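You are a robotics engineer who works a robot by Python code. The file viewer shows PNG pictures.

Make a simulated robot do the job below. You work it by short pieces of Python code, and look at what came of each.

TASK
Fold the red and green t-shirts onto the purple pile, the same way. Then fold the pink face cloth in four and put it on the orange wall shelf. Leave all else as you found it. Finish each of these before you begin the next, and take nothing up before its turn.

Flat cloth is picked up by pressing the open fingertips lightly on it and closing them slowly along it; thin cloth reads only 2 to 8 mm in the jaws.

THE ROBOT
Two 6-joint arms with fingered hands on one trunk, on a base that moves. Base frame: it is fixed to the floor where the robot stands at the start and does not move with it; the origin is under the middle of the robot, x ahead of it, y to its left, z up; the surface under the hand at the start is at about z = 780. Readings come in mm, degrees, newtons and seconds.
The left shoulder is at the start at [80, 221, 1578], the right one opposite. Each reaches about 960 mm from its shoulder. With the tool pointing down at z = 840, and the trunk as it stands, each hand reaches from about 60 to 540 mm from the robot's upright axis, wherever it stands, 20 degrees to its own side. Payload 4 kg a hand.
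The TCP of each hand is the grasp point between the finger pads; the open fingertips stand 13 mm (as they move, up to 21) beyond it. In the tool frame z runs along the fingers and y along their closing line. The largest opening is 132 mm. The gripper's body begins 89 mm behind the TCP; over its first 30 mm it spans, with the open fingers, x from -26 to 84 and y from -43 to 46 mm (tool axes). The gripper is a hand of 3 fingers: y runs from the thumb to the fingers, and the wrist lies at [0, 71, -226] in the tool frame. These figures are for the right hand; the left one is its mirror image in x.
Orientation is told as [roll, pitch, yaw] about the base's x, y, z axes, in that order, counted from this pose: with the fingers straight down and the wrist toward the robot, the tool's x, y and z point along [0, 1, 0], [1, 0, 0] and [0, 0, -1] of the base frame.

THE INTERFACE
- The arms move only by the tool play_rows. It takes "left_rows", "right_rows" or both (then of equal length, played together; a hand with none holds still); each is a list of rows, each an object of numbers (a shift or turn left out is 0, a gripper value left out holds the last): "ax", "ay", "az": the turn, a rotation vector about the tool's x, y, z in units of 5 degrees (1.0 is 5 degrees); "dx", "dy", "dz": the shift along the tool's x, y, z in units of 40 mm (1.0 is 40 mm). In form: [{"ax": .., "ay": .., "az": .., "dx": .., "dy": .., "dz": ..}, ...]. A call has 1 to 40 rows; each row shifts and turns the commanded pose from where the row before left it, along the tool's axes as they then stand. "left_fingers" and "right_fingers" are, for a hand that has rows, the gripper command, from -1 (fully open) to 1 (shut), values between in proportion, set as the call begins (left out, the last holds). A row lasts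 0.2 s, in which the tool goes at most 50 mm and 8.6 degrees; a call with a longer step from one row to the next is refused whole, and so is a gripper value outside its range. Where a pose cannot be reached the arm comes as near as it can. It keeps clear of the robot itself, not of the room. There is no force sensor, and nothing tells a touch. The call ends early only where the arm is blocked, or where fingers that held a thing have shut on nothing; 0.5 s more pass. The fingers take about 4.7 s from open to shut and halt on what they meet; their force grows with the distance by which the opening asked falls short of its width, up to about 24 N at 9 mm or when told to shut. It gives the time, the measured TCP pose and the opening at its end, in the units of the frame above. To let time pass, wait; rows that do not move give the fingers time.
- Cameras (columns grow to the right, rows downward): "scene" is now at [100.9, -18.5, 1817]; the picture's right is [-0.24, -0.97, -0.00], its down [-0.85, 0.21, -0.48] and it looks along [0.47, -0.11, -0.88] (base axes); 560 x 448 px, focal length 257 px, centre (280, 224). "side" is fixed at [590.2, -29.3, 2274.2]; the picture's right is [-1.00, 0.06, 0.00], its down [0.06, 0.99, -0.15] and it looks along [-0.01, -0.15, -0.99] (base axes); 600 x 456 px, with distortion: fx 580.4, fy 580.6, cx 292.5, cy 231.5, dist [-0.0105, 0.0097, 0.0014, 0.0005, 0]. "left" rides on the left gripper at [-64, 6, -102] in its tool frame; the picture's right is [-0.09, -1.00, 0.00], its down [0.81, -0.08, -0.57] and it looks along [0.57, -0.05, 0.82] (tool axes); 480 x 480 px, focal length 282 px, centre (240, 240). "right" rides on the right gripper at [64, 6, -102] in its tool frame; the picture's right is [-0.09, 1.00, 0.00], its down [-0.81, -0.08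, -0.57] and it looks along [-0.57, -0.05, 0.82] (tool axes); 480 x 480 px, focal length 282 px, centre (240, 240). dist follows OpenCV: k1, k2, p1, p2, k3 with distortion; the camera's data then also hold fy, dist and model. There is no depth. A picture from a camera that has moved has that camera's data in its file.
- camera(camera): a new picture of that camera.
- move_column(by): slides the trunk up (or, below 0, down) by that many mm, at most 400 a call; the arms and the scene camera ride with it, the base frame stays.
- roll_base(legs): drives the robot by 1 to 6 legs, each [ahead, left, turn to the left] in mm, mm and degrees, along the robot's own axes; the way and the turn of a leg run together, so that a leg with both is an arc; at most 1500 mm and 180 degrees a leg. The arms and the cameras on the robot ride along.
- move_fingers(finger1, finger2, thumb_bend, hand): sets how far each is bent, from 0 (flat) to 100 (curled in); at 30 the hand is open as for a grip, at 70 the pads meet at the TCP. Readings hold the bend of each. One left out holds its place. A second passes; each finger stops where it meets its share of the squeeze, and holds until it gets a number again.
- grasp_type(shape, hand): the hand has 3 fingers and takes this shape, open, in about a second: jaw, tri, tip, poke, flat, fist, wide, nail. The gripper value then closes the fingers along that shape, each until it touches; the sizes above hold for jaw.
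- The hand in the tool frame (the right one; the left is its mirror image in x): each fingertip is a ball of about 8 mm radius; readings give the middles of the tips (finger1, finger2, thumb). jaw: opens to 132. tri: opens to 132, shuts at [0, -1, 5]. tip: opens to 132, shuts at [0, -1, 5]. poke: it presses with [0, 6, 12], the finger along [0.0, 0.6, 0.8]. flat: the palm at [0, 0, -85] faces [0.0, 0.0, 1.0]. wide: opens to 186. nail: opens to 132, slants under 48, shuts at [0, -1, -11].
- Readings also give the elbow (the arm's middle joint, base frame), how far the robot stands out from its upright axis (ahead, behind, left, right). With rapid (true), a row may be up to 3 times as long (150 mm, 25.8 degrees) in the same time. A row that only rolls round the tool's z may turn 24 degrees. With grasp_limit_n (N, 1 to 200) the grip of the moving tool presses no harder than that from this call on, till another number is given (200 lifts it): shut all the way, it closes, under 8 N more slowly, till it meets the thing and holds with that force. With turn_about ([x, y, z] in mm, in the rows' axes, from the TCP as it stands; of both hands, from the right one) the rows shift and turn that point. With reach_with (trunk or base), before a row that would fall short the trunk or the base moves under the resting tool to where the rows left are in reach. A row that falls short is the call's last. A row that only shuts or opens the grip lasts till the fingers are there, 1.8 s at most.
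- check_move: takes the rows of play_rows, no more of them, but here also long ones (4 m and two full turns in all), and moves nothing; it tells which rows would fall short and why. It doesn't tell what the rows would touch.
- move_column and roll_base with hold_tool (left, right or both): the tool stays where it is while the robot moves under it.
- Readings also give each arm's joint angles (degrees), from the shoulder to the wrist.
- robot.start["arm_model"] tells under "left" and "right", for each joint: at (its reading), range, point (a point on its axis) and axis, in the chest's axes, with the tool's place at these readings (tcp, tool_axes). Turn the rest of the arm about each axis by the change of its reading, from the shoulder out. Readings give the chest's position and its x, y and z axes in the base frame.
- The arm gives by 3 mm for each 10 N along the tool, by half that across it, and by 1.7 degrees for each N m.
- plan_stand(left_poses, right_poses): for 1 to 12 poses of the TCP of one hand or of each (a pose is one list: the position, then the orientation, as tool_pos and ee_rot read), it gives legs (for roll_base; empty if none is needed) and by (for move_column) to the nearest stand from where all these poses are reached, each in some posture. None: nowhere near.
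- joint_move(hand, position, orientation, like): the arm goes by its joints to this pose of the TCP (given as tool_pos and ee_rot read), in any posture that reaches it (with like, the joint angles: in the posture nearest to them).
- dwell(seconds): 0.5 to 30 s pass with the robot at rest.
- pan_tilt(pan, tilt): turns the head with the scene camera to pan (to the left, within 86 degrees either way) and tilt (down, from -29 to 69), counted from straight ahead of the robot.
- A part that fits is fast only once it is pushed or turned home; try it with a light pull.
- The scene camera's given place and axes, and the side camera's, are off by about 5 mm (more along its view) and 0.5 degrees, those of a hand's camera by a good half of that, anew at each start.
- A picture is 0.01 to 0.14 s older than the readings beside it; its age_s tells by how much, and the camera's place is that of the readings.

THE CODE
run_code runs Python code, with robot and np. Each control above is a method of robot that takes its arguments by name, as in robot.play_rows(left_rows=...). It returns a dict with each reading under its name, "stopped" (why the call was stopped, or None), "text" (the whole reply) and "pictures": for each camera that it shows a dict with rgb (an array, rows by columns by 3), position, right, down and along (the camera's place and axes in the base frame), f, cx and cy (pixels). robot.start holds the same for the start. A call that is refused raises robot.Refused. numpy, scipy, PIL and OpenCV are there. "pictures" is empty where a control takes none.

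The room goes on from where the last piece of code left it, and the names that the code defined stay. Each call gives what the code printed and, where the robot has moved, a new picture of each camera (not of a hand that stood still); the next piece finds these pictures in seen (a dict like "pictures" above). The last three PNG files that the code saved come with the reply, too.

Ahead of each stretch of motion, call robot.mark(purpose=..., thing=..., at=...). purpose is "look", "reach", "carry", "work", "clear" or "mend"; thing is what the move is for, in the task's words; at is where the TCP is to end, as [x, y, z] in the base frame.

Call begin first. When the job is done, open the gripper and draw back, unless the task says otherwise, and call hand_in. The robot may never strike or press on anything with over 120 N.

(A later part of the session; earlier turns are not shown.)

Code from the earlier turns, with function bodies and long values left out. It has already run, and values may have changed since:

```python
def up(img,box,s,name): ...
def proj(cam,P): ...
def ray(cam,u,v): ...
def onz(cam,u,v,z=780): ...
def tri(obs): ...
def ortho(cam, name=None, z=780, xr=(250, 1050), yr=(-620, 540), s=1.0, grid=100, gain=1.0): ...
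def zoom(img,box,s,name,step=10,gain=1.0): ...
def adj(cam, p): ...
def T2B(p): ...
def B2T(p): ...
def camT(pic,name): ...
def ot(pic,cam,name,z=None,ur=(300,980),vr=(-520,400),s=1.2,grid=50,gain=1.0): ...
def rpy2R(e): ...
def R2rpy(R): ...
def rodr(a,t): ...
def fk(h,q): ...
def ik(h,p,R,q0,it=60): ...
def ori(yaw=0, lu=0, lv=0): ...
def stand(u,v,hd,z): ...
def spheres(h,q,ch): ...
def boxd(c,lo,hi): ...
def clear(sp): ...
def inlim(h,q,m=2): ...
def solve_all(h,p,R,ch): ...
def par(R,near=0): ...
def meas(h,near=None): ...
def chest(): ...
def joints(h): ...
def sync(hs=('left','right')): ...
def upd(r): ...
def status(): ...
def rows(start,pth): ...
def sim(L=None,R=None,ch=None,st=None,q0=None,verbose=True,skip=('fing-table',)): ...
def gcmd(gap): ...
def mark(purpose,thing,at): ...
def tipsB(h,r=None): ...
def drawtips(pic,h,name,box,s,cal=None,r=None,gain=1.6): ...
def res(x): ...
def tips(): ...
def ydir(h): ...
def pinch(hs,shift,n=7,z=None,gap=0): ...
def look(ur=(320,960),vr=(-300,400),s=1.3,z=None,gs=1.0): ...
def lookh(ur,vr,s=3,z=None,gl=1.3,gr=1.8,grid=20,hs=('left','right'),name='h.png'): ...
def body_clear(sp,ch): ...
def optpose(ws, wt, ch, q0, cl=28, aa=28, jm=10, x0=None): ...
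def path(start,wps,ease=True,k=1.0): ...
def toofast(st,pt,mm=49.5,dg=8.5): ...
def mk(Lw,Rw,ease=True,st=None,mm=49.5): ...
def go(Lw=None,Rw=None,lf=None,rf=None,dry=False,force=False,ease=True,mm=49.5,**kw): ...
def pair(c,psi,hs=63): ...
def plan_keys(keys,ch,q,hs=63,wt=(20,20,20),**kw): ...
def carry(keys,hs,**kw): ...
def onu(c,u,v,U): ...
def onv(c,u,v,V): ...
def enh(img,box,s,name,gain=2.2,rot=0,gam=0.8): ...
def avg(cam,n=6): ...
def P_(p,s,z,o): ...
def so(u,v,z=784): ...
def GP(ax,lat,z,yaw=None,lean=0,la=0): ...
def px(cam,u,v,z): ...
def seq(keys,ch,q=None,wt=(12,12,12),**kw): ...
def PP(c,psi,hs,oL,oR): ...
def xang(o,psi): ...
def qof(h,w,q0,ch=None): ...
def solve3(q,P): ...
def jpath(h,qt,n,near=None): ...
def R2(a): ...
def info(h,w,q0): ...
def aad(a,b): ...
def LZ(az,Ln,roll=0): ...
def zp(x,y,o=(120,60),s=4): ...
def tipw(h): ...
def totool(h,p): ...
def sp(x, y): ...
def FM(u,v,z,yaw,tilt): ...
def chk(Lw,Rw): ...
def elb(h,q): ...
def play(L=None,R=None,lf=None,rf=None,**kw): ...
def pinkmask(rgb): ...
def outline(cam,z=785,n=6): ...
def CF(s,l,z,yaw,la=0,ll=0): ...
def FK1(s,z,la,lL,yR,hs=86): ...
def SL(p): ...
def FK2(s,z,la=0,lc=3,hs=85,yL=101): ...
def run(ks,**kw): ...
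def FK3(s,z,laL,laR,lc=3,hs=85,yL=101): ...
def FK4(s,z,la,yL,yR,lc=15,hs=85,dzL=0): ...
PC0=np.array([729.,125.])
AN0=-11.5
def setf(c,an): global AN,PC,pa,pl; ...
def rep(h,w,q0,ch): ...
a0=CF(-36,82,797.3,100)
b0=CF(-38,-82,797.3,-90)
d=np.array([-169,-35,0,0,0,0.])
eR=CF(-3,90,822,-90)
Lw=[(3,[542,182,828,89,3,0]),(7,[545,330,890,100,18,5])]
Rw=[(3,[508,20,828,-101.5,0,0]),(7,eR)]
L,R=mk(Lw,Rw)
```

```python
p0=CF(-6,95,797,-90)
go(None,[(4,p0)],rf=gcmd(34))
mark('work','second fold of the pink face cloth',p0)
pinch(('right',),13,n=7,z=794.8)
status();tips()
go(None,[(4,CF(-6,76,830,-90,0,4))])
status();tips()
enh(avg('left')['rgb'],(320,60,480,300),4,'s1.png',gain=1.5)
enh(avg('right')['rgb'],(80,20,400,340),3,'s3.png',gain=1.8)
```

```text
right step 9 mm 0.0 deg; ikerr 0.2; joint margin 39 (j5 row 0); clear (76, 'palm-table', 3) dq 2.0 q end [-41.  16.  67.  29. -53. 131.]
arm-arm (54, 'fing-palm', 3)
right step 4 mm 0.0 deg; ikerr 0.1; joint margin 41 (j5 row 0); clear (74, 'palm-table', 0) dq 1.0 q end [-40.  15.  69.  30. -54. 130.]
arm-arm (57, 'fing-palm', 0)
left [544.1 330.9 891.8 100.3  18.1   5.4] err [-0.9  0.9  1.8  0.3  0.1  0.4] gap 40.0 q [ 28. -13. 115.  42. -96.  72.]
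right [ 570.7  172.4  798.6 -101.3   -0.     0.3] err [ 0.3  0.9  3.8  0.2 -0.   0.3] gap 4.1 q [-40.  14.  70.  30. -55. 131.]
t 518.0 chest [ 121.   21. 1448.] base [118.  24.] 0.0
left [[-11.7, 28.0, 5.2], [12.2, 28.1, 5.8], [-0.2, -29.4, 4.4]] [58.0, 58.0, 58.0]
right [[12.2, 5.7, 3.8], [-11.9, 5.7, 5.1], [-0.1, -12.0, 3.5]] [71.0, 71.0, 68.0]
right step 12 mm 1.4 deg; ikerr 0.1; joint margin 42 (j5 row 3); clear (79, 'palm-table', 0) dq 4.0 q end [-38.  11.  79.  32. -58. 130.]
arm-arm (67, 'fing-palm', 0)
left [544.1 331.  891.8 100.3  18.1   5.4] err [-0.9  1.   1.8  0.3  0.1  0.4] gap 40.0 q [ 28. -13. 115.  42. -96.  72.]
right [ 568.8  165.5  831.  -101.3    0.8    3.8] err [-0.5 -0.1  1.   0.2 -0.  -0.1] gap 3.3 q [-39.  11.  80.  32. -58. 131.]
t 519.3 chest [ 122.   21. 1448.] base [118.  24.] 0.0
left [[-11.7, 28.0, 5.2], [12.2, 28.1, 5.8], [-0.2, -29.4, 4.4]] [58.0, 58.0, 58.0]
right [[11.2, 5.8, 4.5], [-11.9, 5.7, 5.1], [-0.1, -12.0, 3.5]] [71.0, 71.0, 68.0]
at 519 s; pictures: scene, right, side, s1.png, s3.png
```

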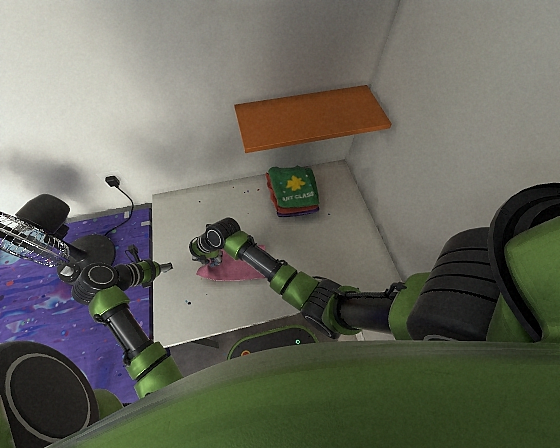

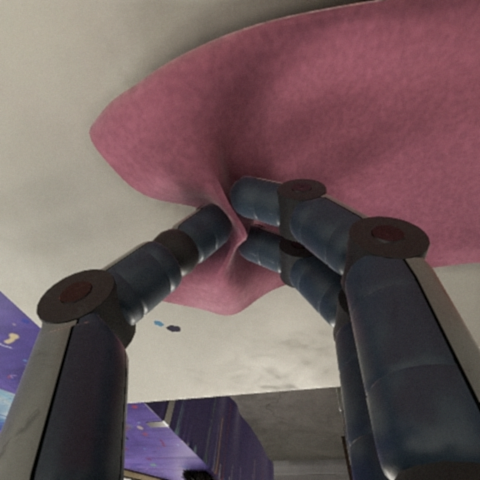

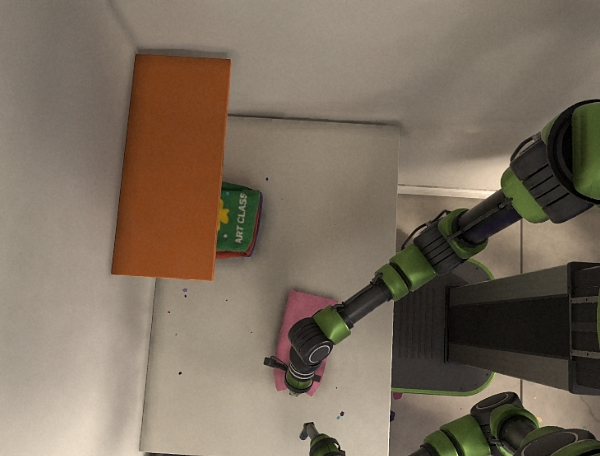

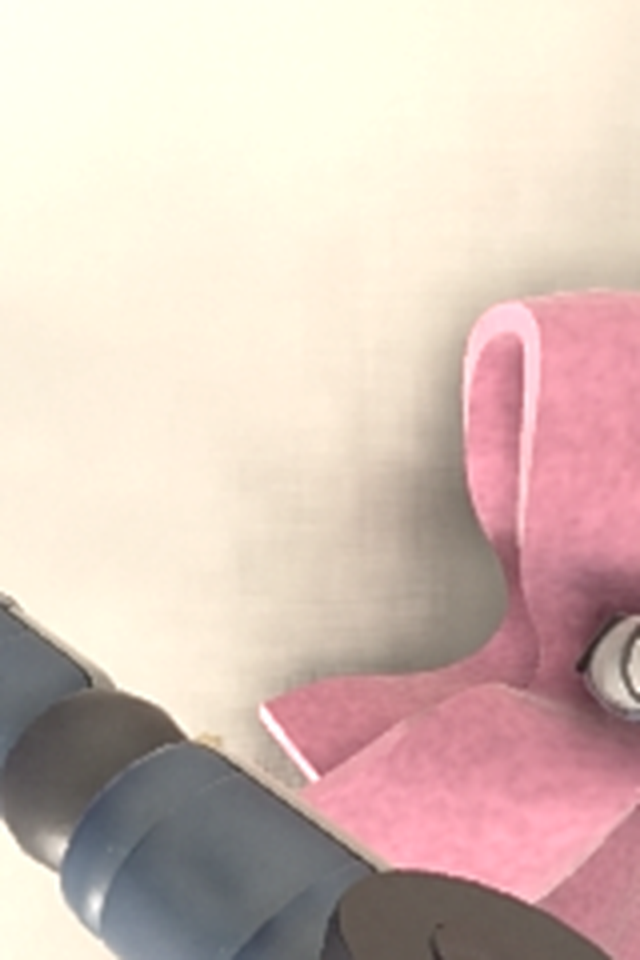

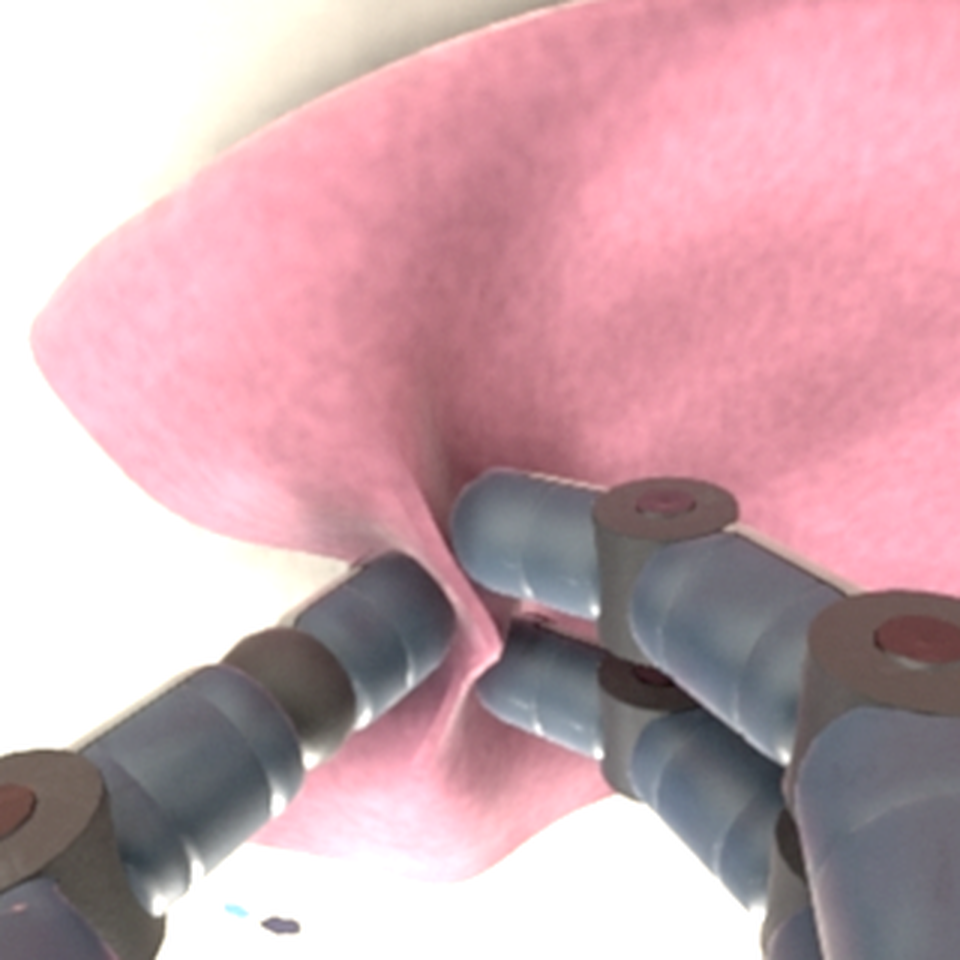

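```python
Rw=[(4,CF(-5,46,858,-90,0,19)),(4,CF(-3,2,874,-90,0,36)),(5,CF(-1,-42,860,-90,0,55))]
chk(None,Rw+[(3,CF(0,-62,838,-90,0,67))])
mark('work','second fold of the pink face cloth',Rw[-1][1])
go(None,Rw)
status();tips()
look(ur=(420,720),vr=(-100,240),s=2.2,z=788,gs=1.4)
enh(avg('right')['rgb'],(60,40,420,400),3,'s3.png',gain=1.8)
```

```text
every row is in reach
right step 13 mm 5.0 deg; ikerr 0.2; joint margin 39 (j4 row 12); clear (80, 'wrist-table', 12) dq 7.0 q end [ -5.  -7.  79. 100. -76.  70.]
arm-arm (86, 'fing-fing', 0)
left [544.1 330.4 892.  100.2  18.1   5.5] err [-0.9  0.4  2.   0.2  0.1  0.5] gap 40.0 q [ 28. -13. 115.  42. -96.  72.]
right [ 549.8   48.2  861.5 -101.3   10.8   54. ] err [-0.8 -0.9  1.5  0.2 -0.1  0.1] gap 3.7 q [ -5.  -7.  80. 100. -76.  70.]
t 522.3 chest [ 121.   20. 1448.] base [118.  24.] 0.0
left [[-11.7, 28.0, 5.2], [12.2, 28.1, 5.8], [-0.2, -29.4, 4.4]] [58.0, 58.0, 58.0]
right [[12.3, 4.2, 2.4], [-12.4, 3.5, 4.1], [-0.1, -12.0, 3.5]] [72.0, 72.0, 68.0]
at 522 s; pictures: scene, right, side, o.png, s3.png
```

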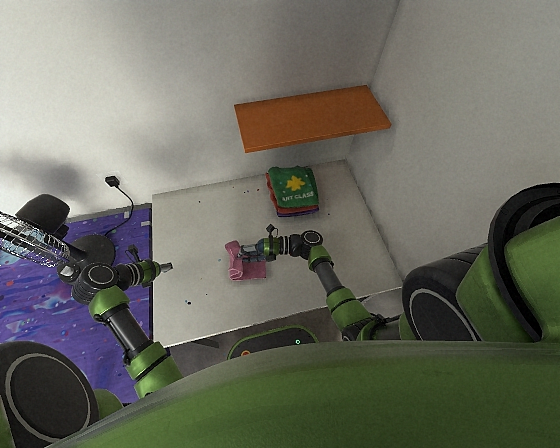

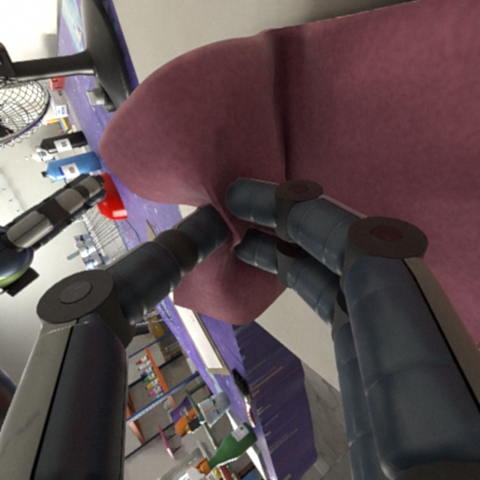

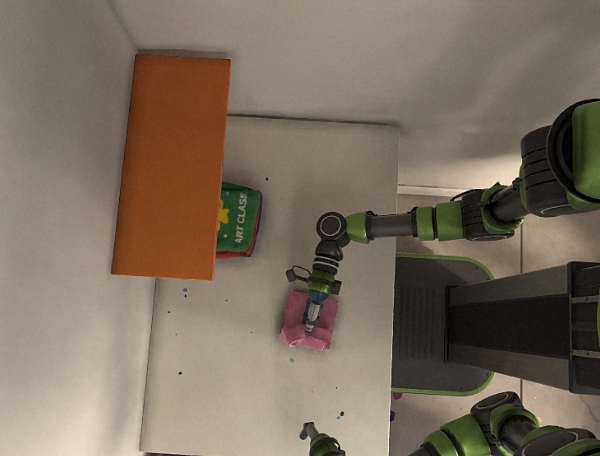

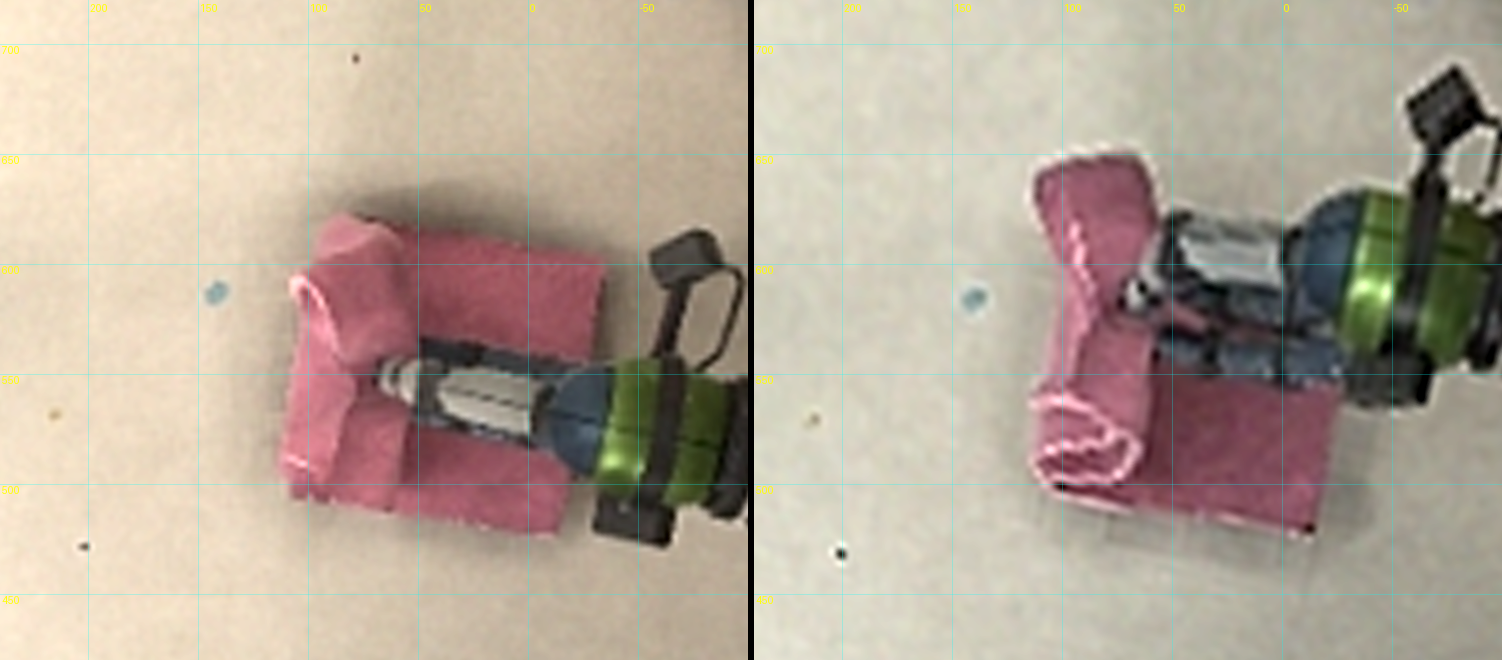

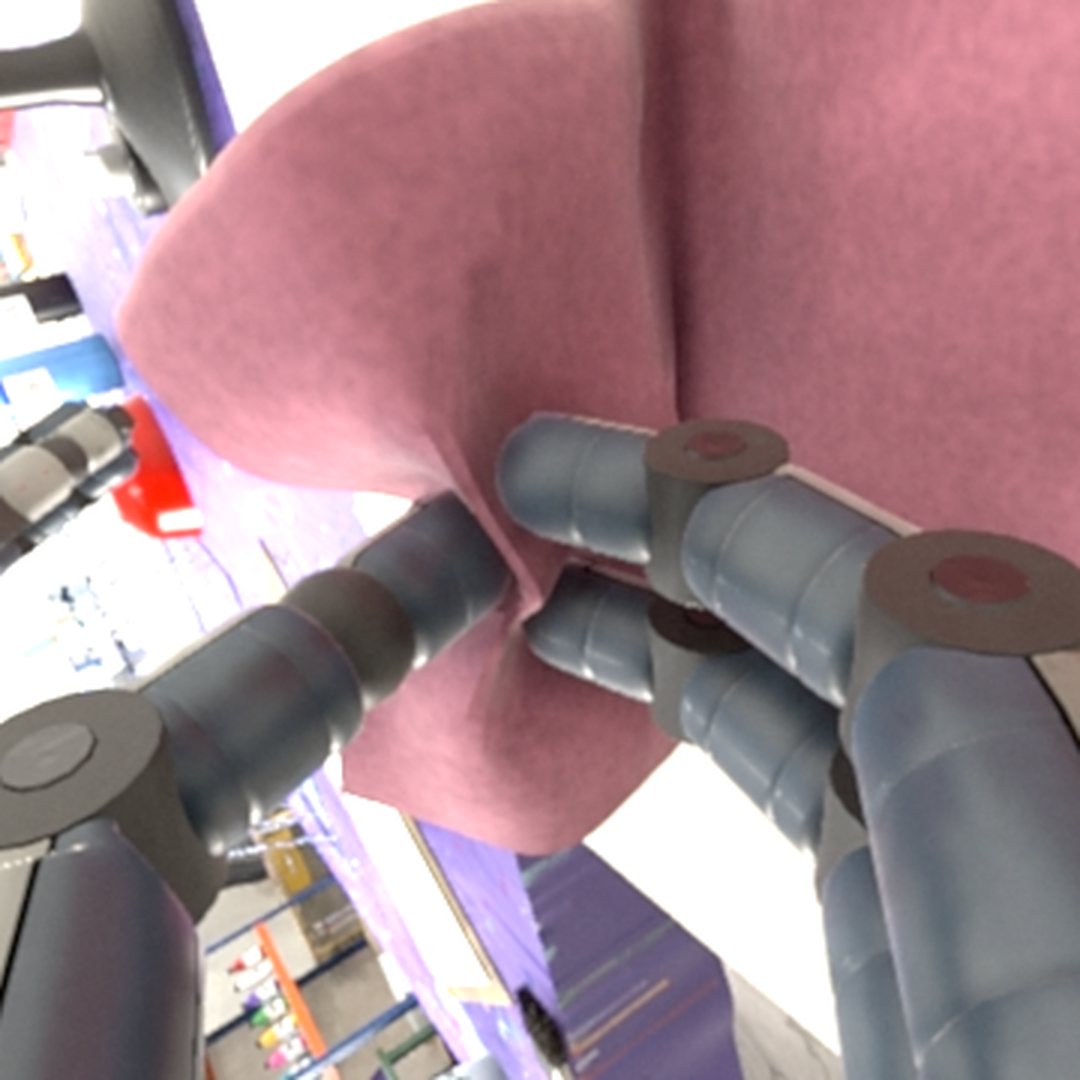

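```python
Rw=[(5,CF(0,-40,930,-90,0,30)),(5,CF(0,-30,990,-90,0,4))]
mark('mend','second fold of the pink face cloth',Rw[-1][1])
go(None,Rw)
status();tips()
P={c:avg(c,6) for c in('scene','side','left','right')}
enh(P['scene']['rgb'],(205,215,295,295),10,'s1.png',gain=1.5)
enh(P['right']['rgb'],(100,20,400,320),3,'s3.png',gain=1.8)
```

```text
right step 18 mm 6.9 deg; ikerr 0.1; joint margin 27 (j4 row 9); clear (92, 'wrist-table', 0) dq 10.0 q end [-27.   4. 115.  33. -88. 137.]
arm-arm (177, 'palm-fing', 9)
left [543.9 330.1 892.1 100.3  18.1   5.4] err [-1.1  0.1  2.1  0.3  0.1  0.4] gap 40.0 q [ 28. -13. 115.  42. -96.  72.]
right [ 553.8   59.7  991.4 -101.3    0.7    3.8] err [-0.2 -0.9  1.4  0.2 -0.1 -0.1] gap 3.3 q [-28.   4. 116.  33. -89. 137.]
t 524.7 chest [ 122.   21. 1448.] base [118.  24.] 0.0
left [[-11.7, 28.0, 5.2], [12.2, 28.1, 5.8], [-0.2, -29.4, 4.4]] [58.0, 58.0, 58.0]
right [[12.3, 4.2, 2.4], [-11.8, 5.3, 4.1], [-0.5, -11.3, 3.2]] [72.0, 72.0, 68.0]
at 525 s; pictures: scene, right, side, s1.png, s3.png
```

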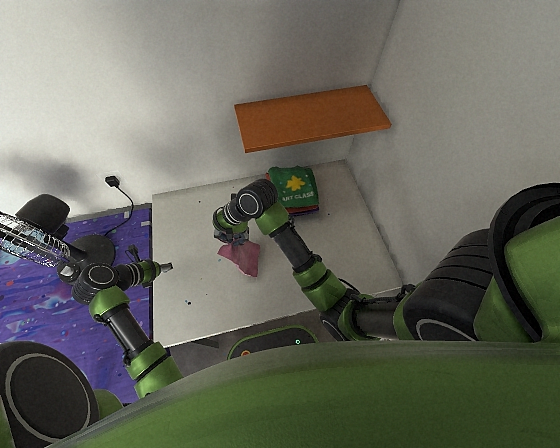

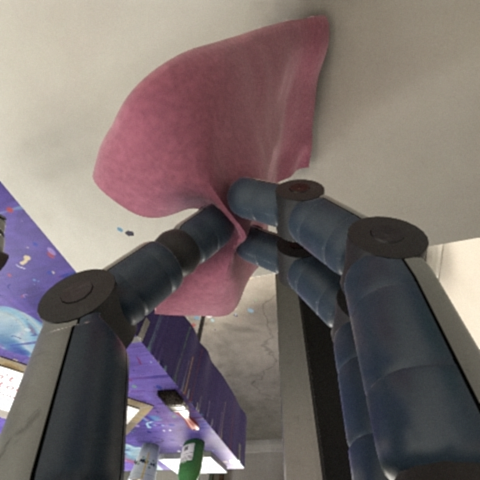

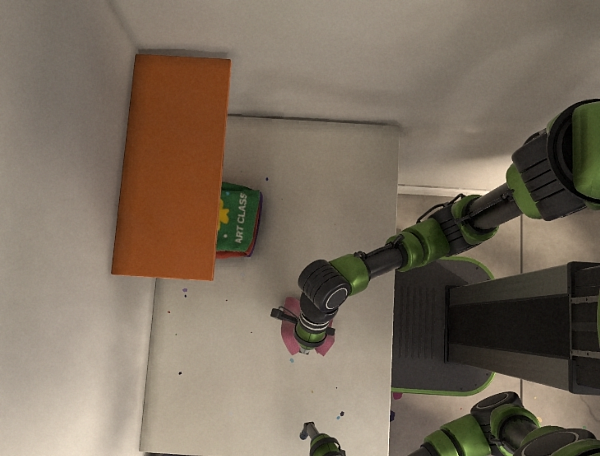

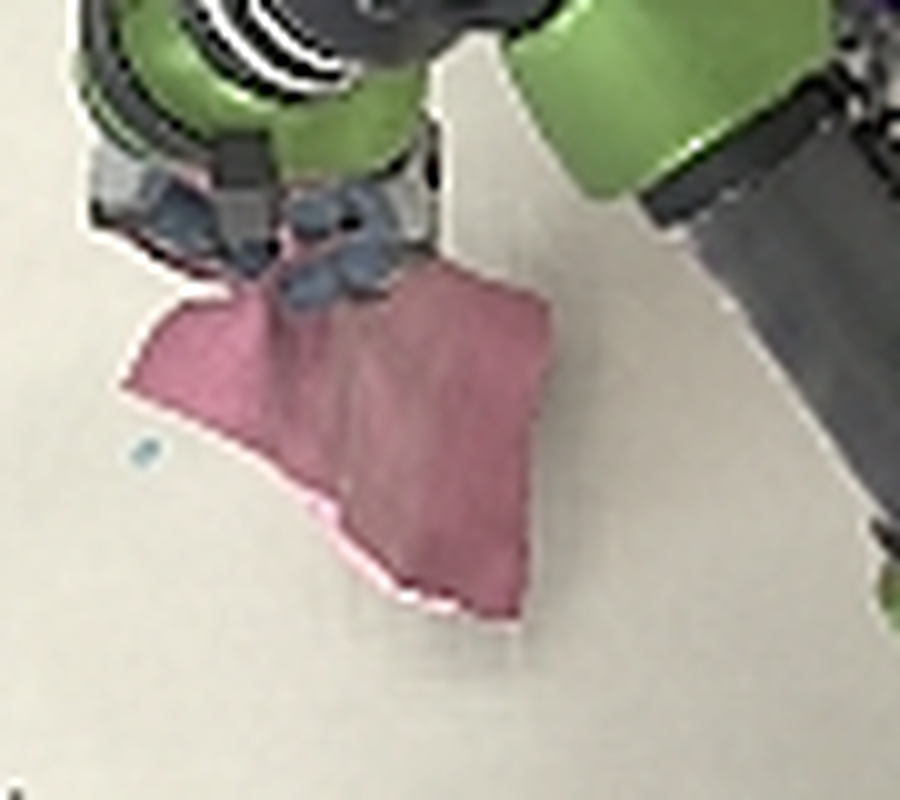

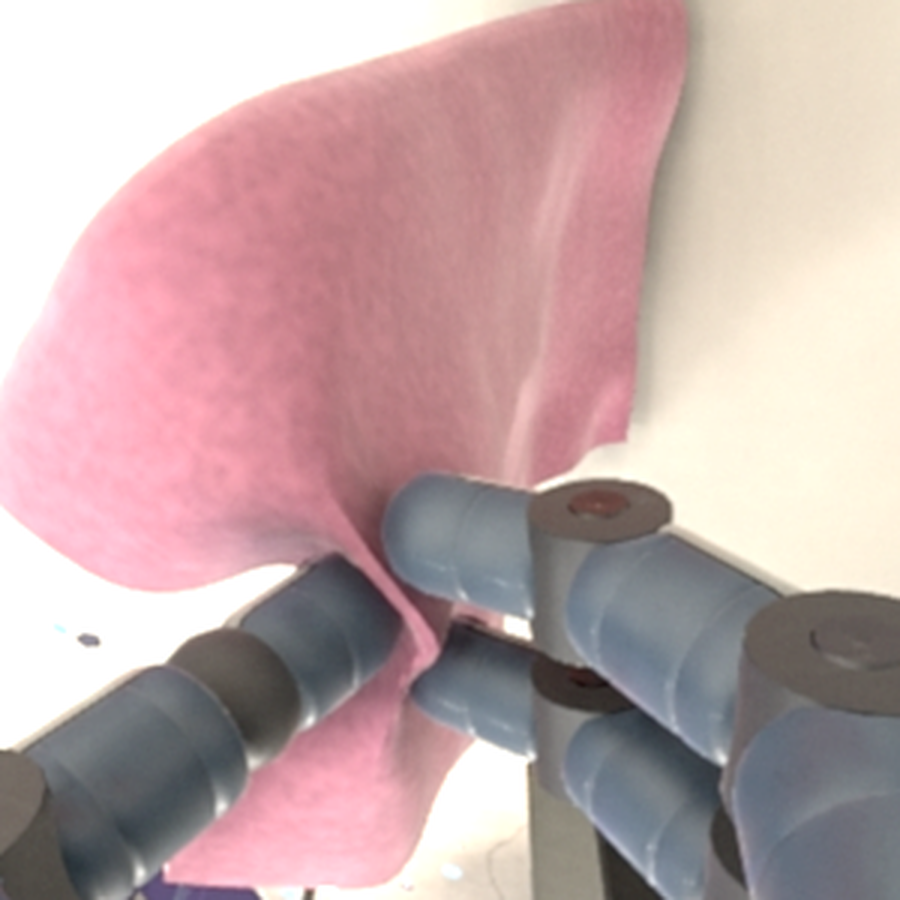

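```python
cR=camT(P['right'],'right');cE=camT(P['scene'],'scene');cS=camT(P['side'],'side')
for n,o_ in[('far',[(cR,328,18),(cE,259.5,245.5)]),('near',[(cR,308.5,166.5),(cE,256.5,276.5)])]:
    r=tri(o_);print(n,np.round(r[0]),SL(r[0]),r[1],SL(onz(cR,*o_[0][1:],785)))
print('bend',[ (z,SL(onz(cR,278,130,z)),SL(onz(cE,244.5,273.5,z))) for z in(785,800,815,830)])
print('corner',tri([(cR,155,314),(cE,217,253.3)]))
```

```text
far [610. -20. 779.] [ 71.1 -97.6] [array([-1.9,  1.5]), array([ 0.4, -0.2])] [ 71.8 -98. ]
near [488.  16. 789.] [-55.6 -86.5] [array([-0.6,  0.2]), array([ 0.2, -0.1])] [-57.1 -87.8]
bend [(785, array([-15.7, -54.9]), array([-41.8, -41.7])), (800, array([-11.8, -54.4]), array([-46.5, -43.5])), (815, array([ -8. , -53.8]), array([-51.2, -45.4])), (830, array([ -4.2, -53.3]), array([-55.9, -47.2]))]
corner (array([518.4, 113.4, 999.7]), [array([ 2.2, -0.2]), array([-0.4, -0.1])])
at 525 s; pictures: none, as the robot has not moved
```

```python
go(None,[(5,CF(0,-22,1020,-92,3,2))])
status()
P={c:avg(c,6) for c in('scene','side','left','right')}
enh(P['scene']['rgb'],(205,210,295,290),10,'s1.png',gain=1.5)
enh(P['right']['rgb'],(80,0,400,320),3,'s3.png',gain=1.8)
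```

```text
right step 9 mm 1.2 deg; ikerr 0.1; joint margin 24 (j4 row 4); clear (128, 'cam-shelf', 0) dq 2.0 q end [-30.   6. 118.  27. -91. 142.]
arm-arm (173, 'palm-fing', 4)
left [543.9 330.2 892.1 100.3  18.1   5.4] err [-1.1  0.2  2.1  0.3  0.1  0.4] gap 40.0 q [ 28. -13. 115.  42. -96.  72.]
right [ 555.1   68.2 1020.5 -103.1    3.2    1.3] err [-0.5 -0.3  0.5  0.4 -0.2 -0.1] gap 3.3 q [-31.   6. 119.  27. -91. 142.]
t 526.2 chest [ 122.   21. 1448.] base [118.  24.] 0.0
at 527 s; pictures: scene, right, side, s1.png, s3.png
```

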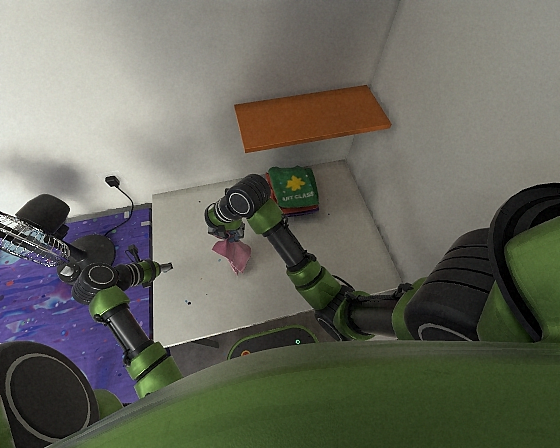

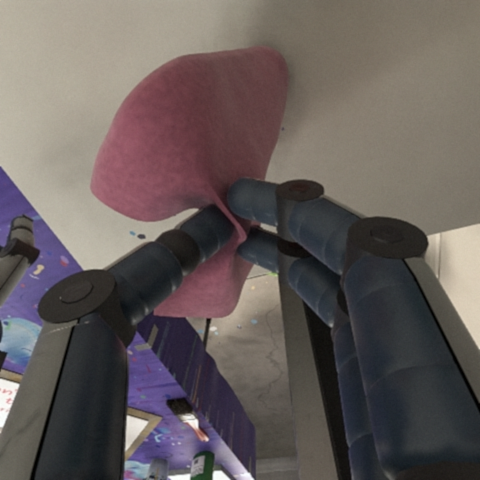

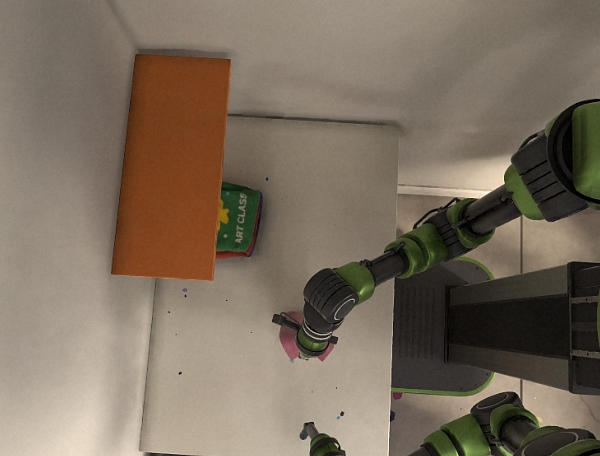

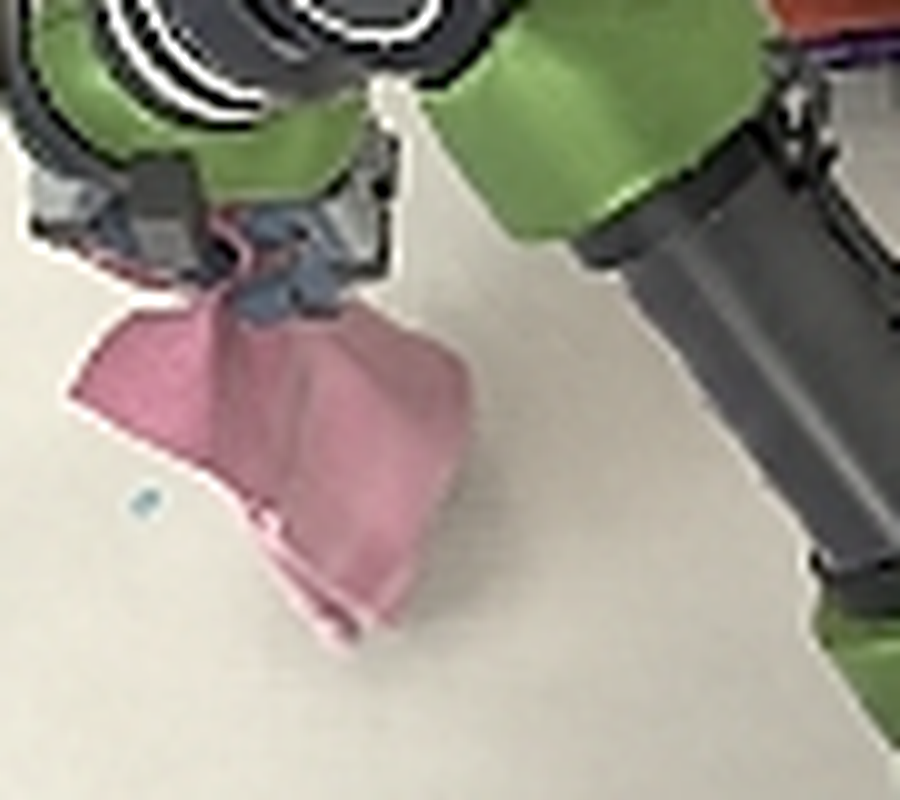

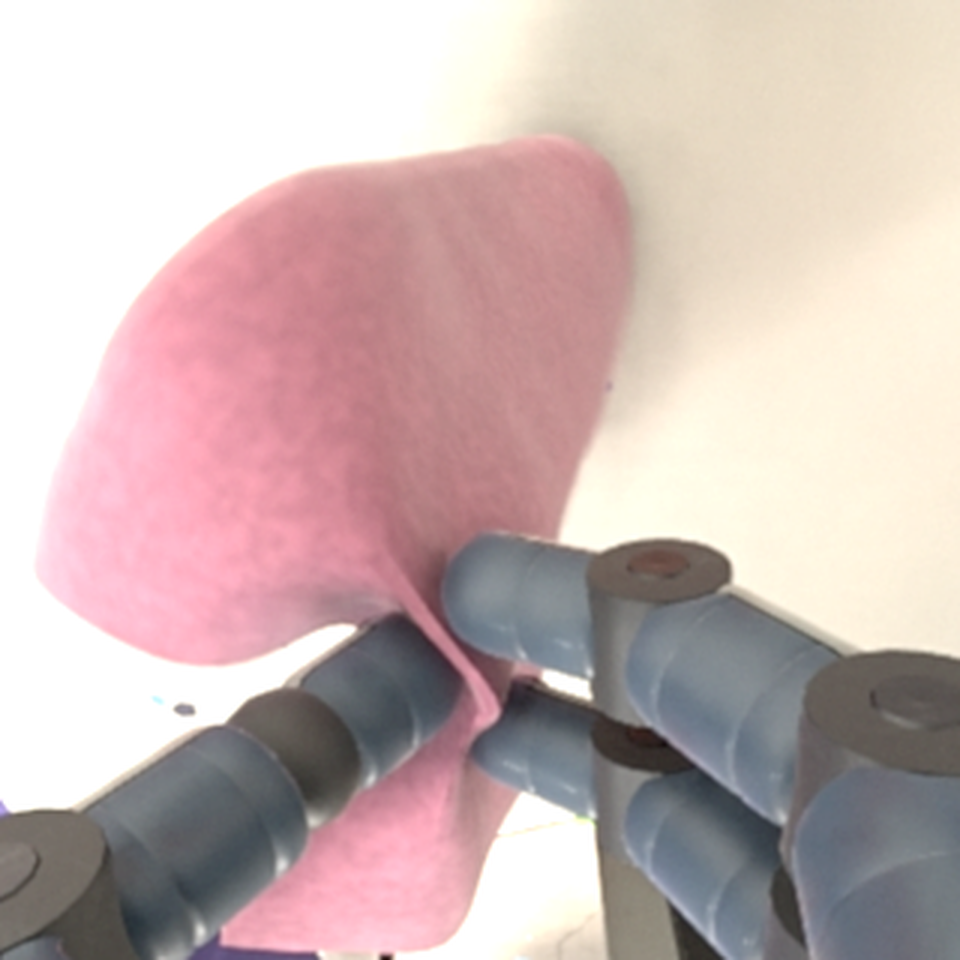

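```python
cR=camT(P['right'],'right');cE=camT(P['scene'],'scene')
for a_,b_ in[((288,66),(251.5,247.5)),((286,60),(251,246.5)),((290,75),(251.6,250))]:
    r=tri([(cR,*a_),(cE,*b_)]);print(np.round(r[0]),SL(r[0]),r[1])
for z in(783,795,810):
    print(z,'E',[SL(onz(cE,*p,z)).tolist() for p in[(251.5,248),(249,258),(244.3,272),(239.5,274)]],'R',[SL(onz(cR,*p,z)).tolist() for p in[(268,46),(288,66),(284,115),(268,170)]])
```

```text
[595.  15. 809.] [ 49.1 -66.8] [array([ 1.4, -0.9]), array([-0.4,  0.2])]
[600.  16. 808.] [ 54.  -64.9] [array([ 1.1, -0.7]), array([-0.3,  0.1])]
[587.  15. 806.] [ 40.9 -67.8] [array([ 0.4, -0.3]), array([-0.1,  0. ])]
783 E [[58.8, -65.6], [18.3, -56.8], [-35.5, -40.5], [-42.5, -23.2]] R [[67.2, -49.0], [47.8, -68.1], [1.9, -62.2], [-58.6, -40.1]]
795 E [[53.7, -66.7], [13.8, -58.0], [-39.4, -42.0], [-46.2, -24.9]] R [[66.8, -48.5], [48.1, -66.9], [3.8, -61.2], [-54.5, -39.9]]
810 E [[47.4, -68.2], [8.1, -59.6], [-44.1, -43.8], [-50.9, -27.0]] R [[66.4, -47.8], [48.5, -65.4], [6.2, -59.9], [-49.4, -39.7]]
at 527 s; pictures: none, as the robot has not moved
```

```python
Rw=[(3,CF(2,-42,1002,-88,3,12)),(4,CF(4,-100,994,-86,2,18)),(4,CF(5,-142,962,-86,0,18))]
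mark('work','second fold of the pink face cloth',Rw[-1][1])
go(None,Rw)
status()
look(ur=(400,700),vr=(-200,140),s=2.2,z=786,gs=1.4)
P={c:avg(c,6) for c in('scene','right')}
enh(P['scene']['rgb'],(230,210,320,290),10,'s1.png',gain=1.5)
```

```text
right step 17 mm 4.7 deg; ikerr 0.1; joint margin 23 (j4 row 10); clear (126, 'cam-shelf', 3) dq 6.0 q end [ -2.  -9. 119.  57. -92. 111.]
arm-arm (177, 'palm-fing', 0)
left [543.9 329.9 892.2 100.2  18.1   5.5] err [-1.1 -0.1  2.2  0.2  0.1  0.5] gap 40.0 q [ 28. -13. 115.  42. -96.  72.]
right [536.2 -50.6 963.  -97.3   3.4  17.6] err [-0.4 -0.5  1.   0.2 -0.2 -0. ] gap 3.3 q [ -3.  -9. 119.  56. -92. 112.]
t 530.0 chest [ 121.   20. 1448.] base [118.  24.] 0.0
at 530 s; pictures: scene, right, side, o.png, s1.png
```

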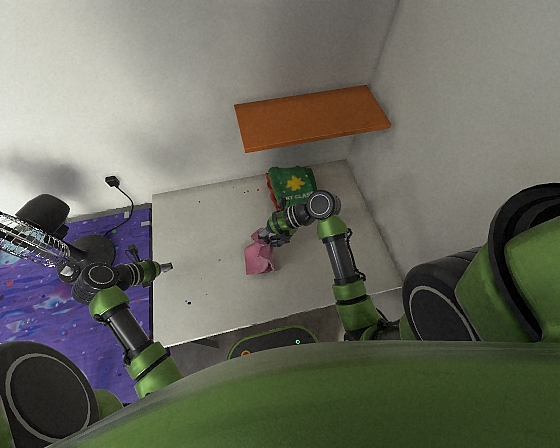

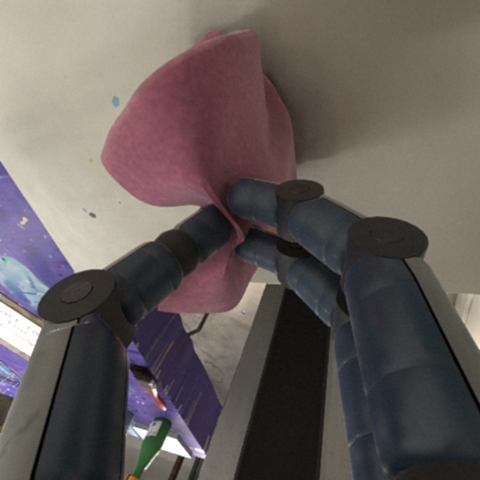

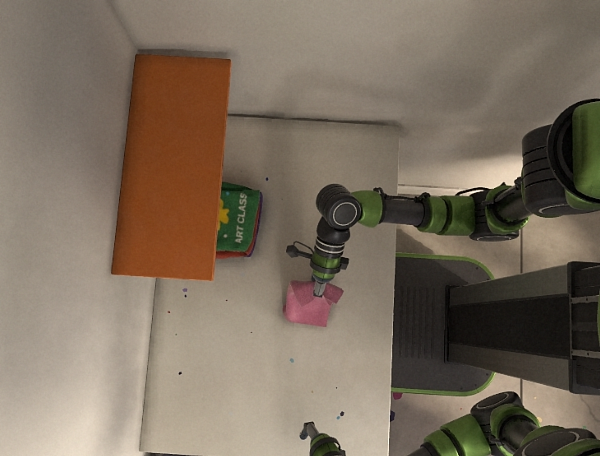

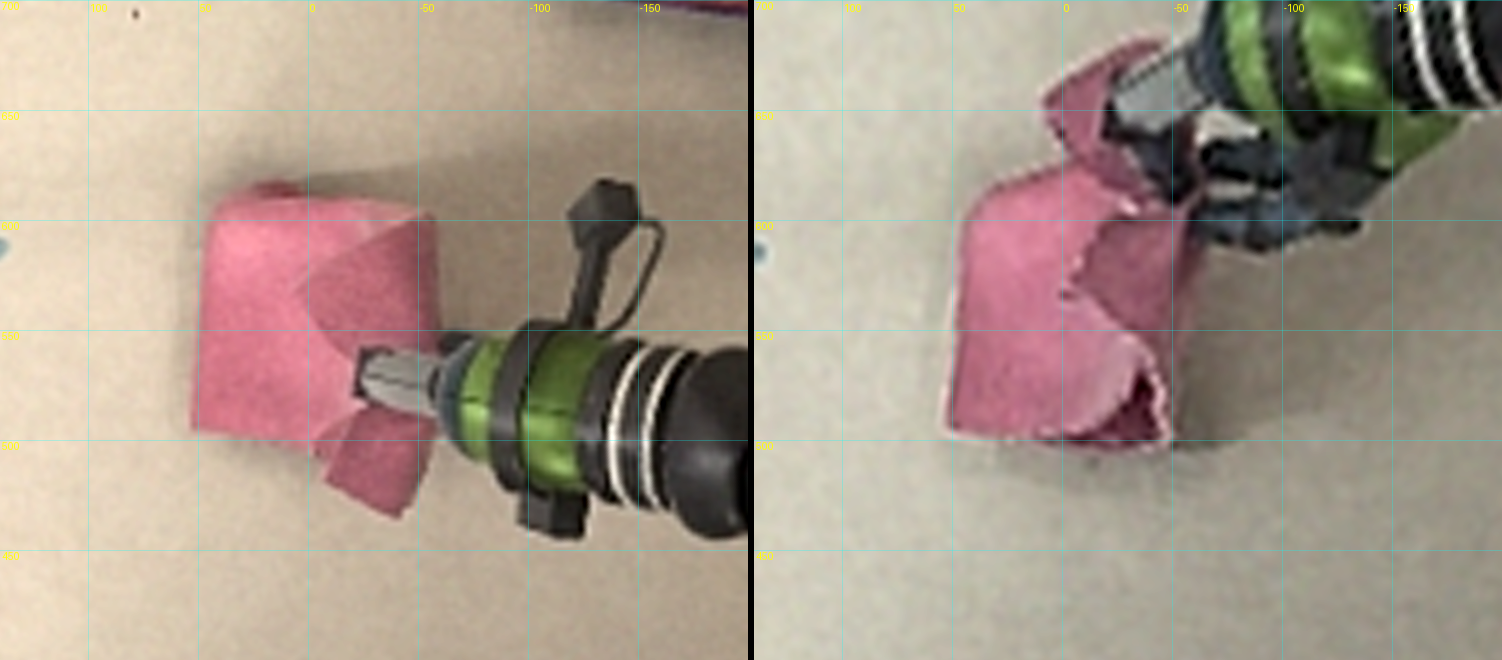

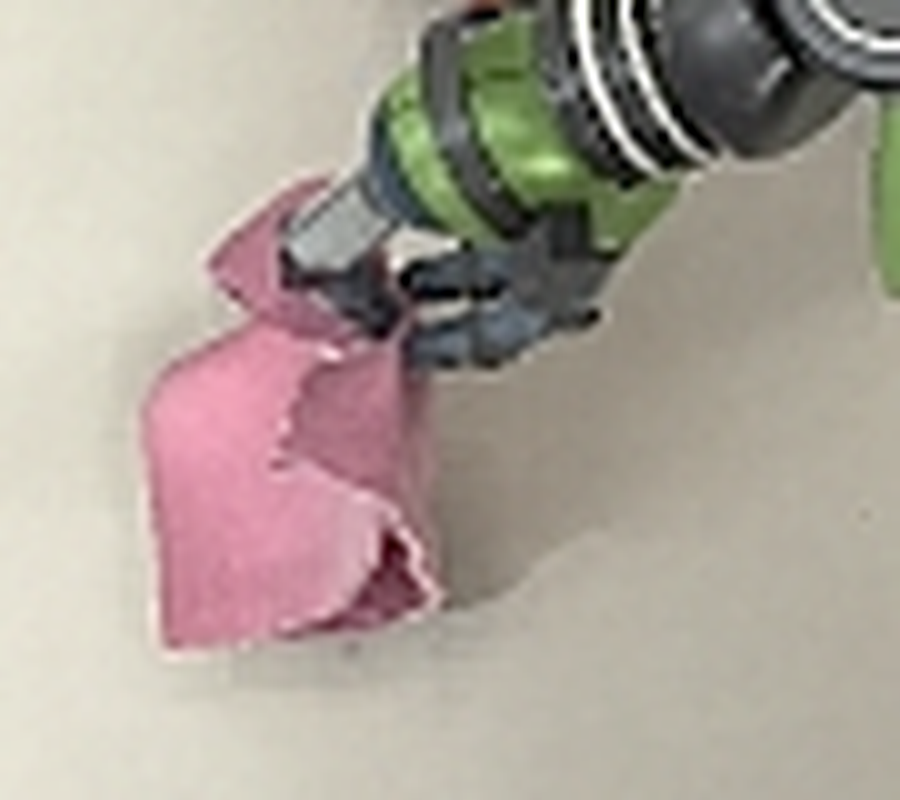

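```python
P={c:avg(c,16) for c in('scene','side','right')}
enh(P['scene']['rgb'],(238,232,286,282),18,'s1.png',gain=1.4)
enh(P['side']['rgb'],(275,272,350,335),14,'s2.png',gain=1.3,rot=-1)
enh(P['right']['rgb'],(160,10,330,200),5,'s3.png',gain=1.8)
cR=camT(P['right'],'right');cE=camT(P['scene'],'scene');cS=camT(P['side'],'side')
for p in[(213,33),(250,30),(262,70),(292,120),(296,178)]:print(p,[np.round(onz(cR,*p,z)[:2]).tolist() for z in(785,810,840)])
```

```text
(213, 33) [[619.0, 14.0], [617.0, 4.0], [614.0, -8.0]]
(250, 30) [[614.0, -18.0], [612.0, -25.0], [610.0, -34.0]]
(262, 70) [[585.0, -23.0], [585.0, -30.0], [586.0, -38.0]]
(292, 120) [[541.0, -44.0], [545.0, -48.0], [551.0, -54.0]]
(296, 178) [[485.0, -41.0], [495.0, -46.0], [507.0, -52.0]]
at 530 s; pictures: s1.png, s2.png, s3.png
```

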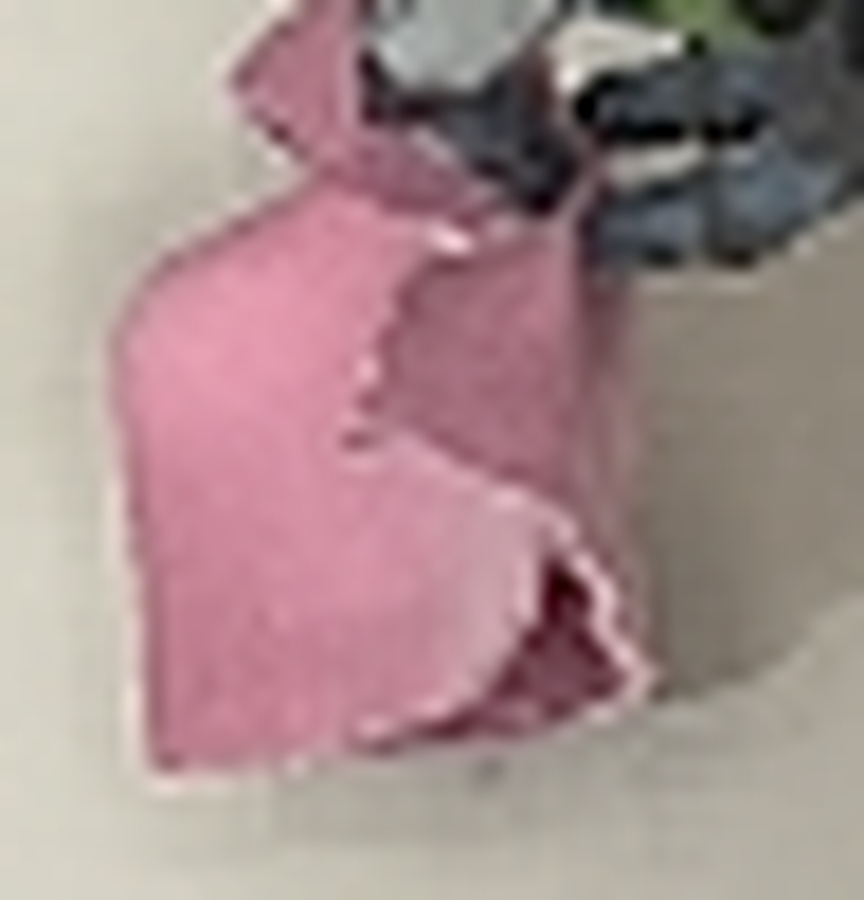

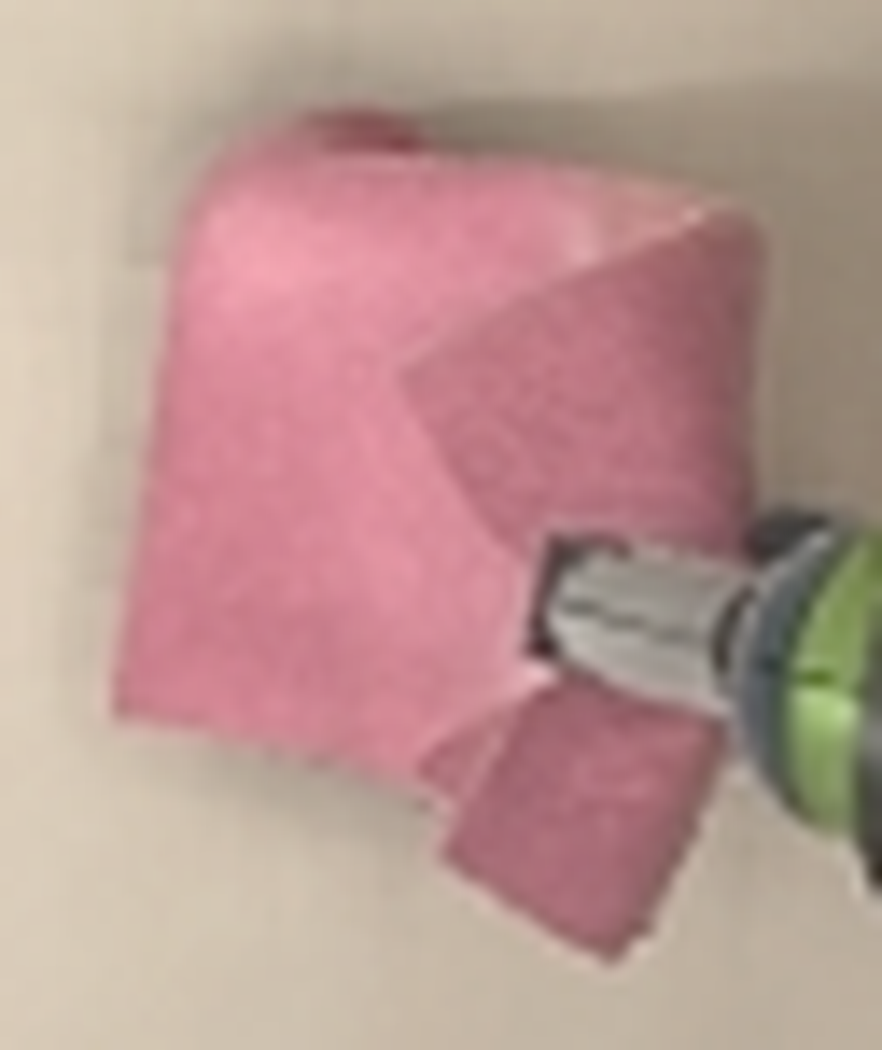

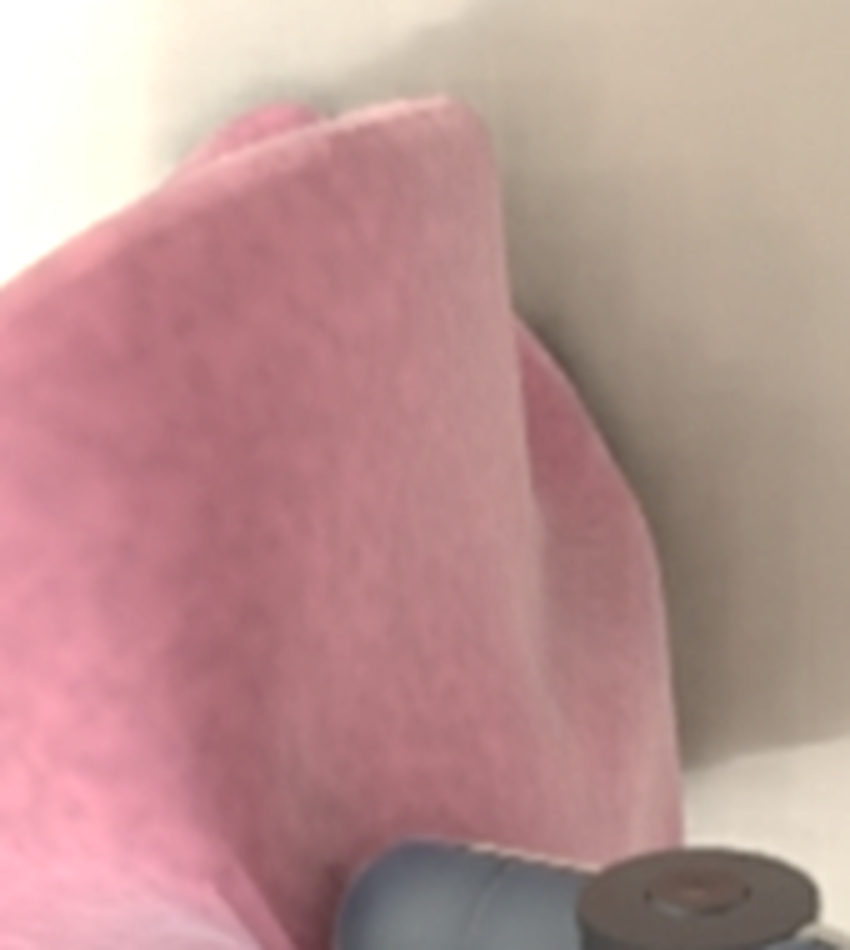

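```python
Rw=[(5,CF(12,-208,925,-86,0,24)),(5,CF(18,-270,893,-86,0,28))]
chk(None,Rw)
go(None,Rw)
status()
look(ur=(400,700),vr=(-260,80),s=2.2,z=786,gs=1.4)
P={c:avg(c,12) for c in('scene','right','side')}
enh(P['side']['rgb'],(270,215,355,315),10,'s2.png',gain=1.3,rot=-1)
```

```text
every row is in reach
right step 20 mm 1.6 deg; ikerr 0.1; joint margin 7 (j4 row 9); clear (95, 'wrist-rwall', 9) dq 4.0 q end [  26.   -8.  102.   68. -108.   85.]
arm-arm (290, 'upper-upper', 5)
left [543.9 329.6 892.3 100.2  18.1   5.5] err [-1.1 -0.4  2.3  0.2  0.1  0.5] gap 40.0 q [ 28. -13. 115.  42. -96.  72.]
right [ 523.7 -178.9  894.4  -97.5    5.6   27.5] err [-0.1 -0.7  1.4 -0.  -0.   0.1] gap 3.7 q [  26.   -8.  103.   68. -108.   86.]
t 532.6 chest [ 121.   20. 1448.] base [118.  24.] 0.0
at 533 s; pictures: scene, right, side, o.png, s2.png
```

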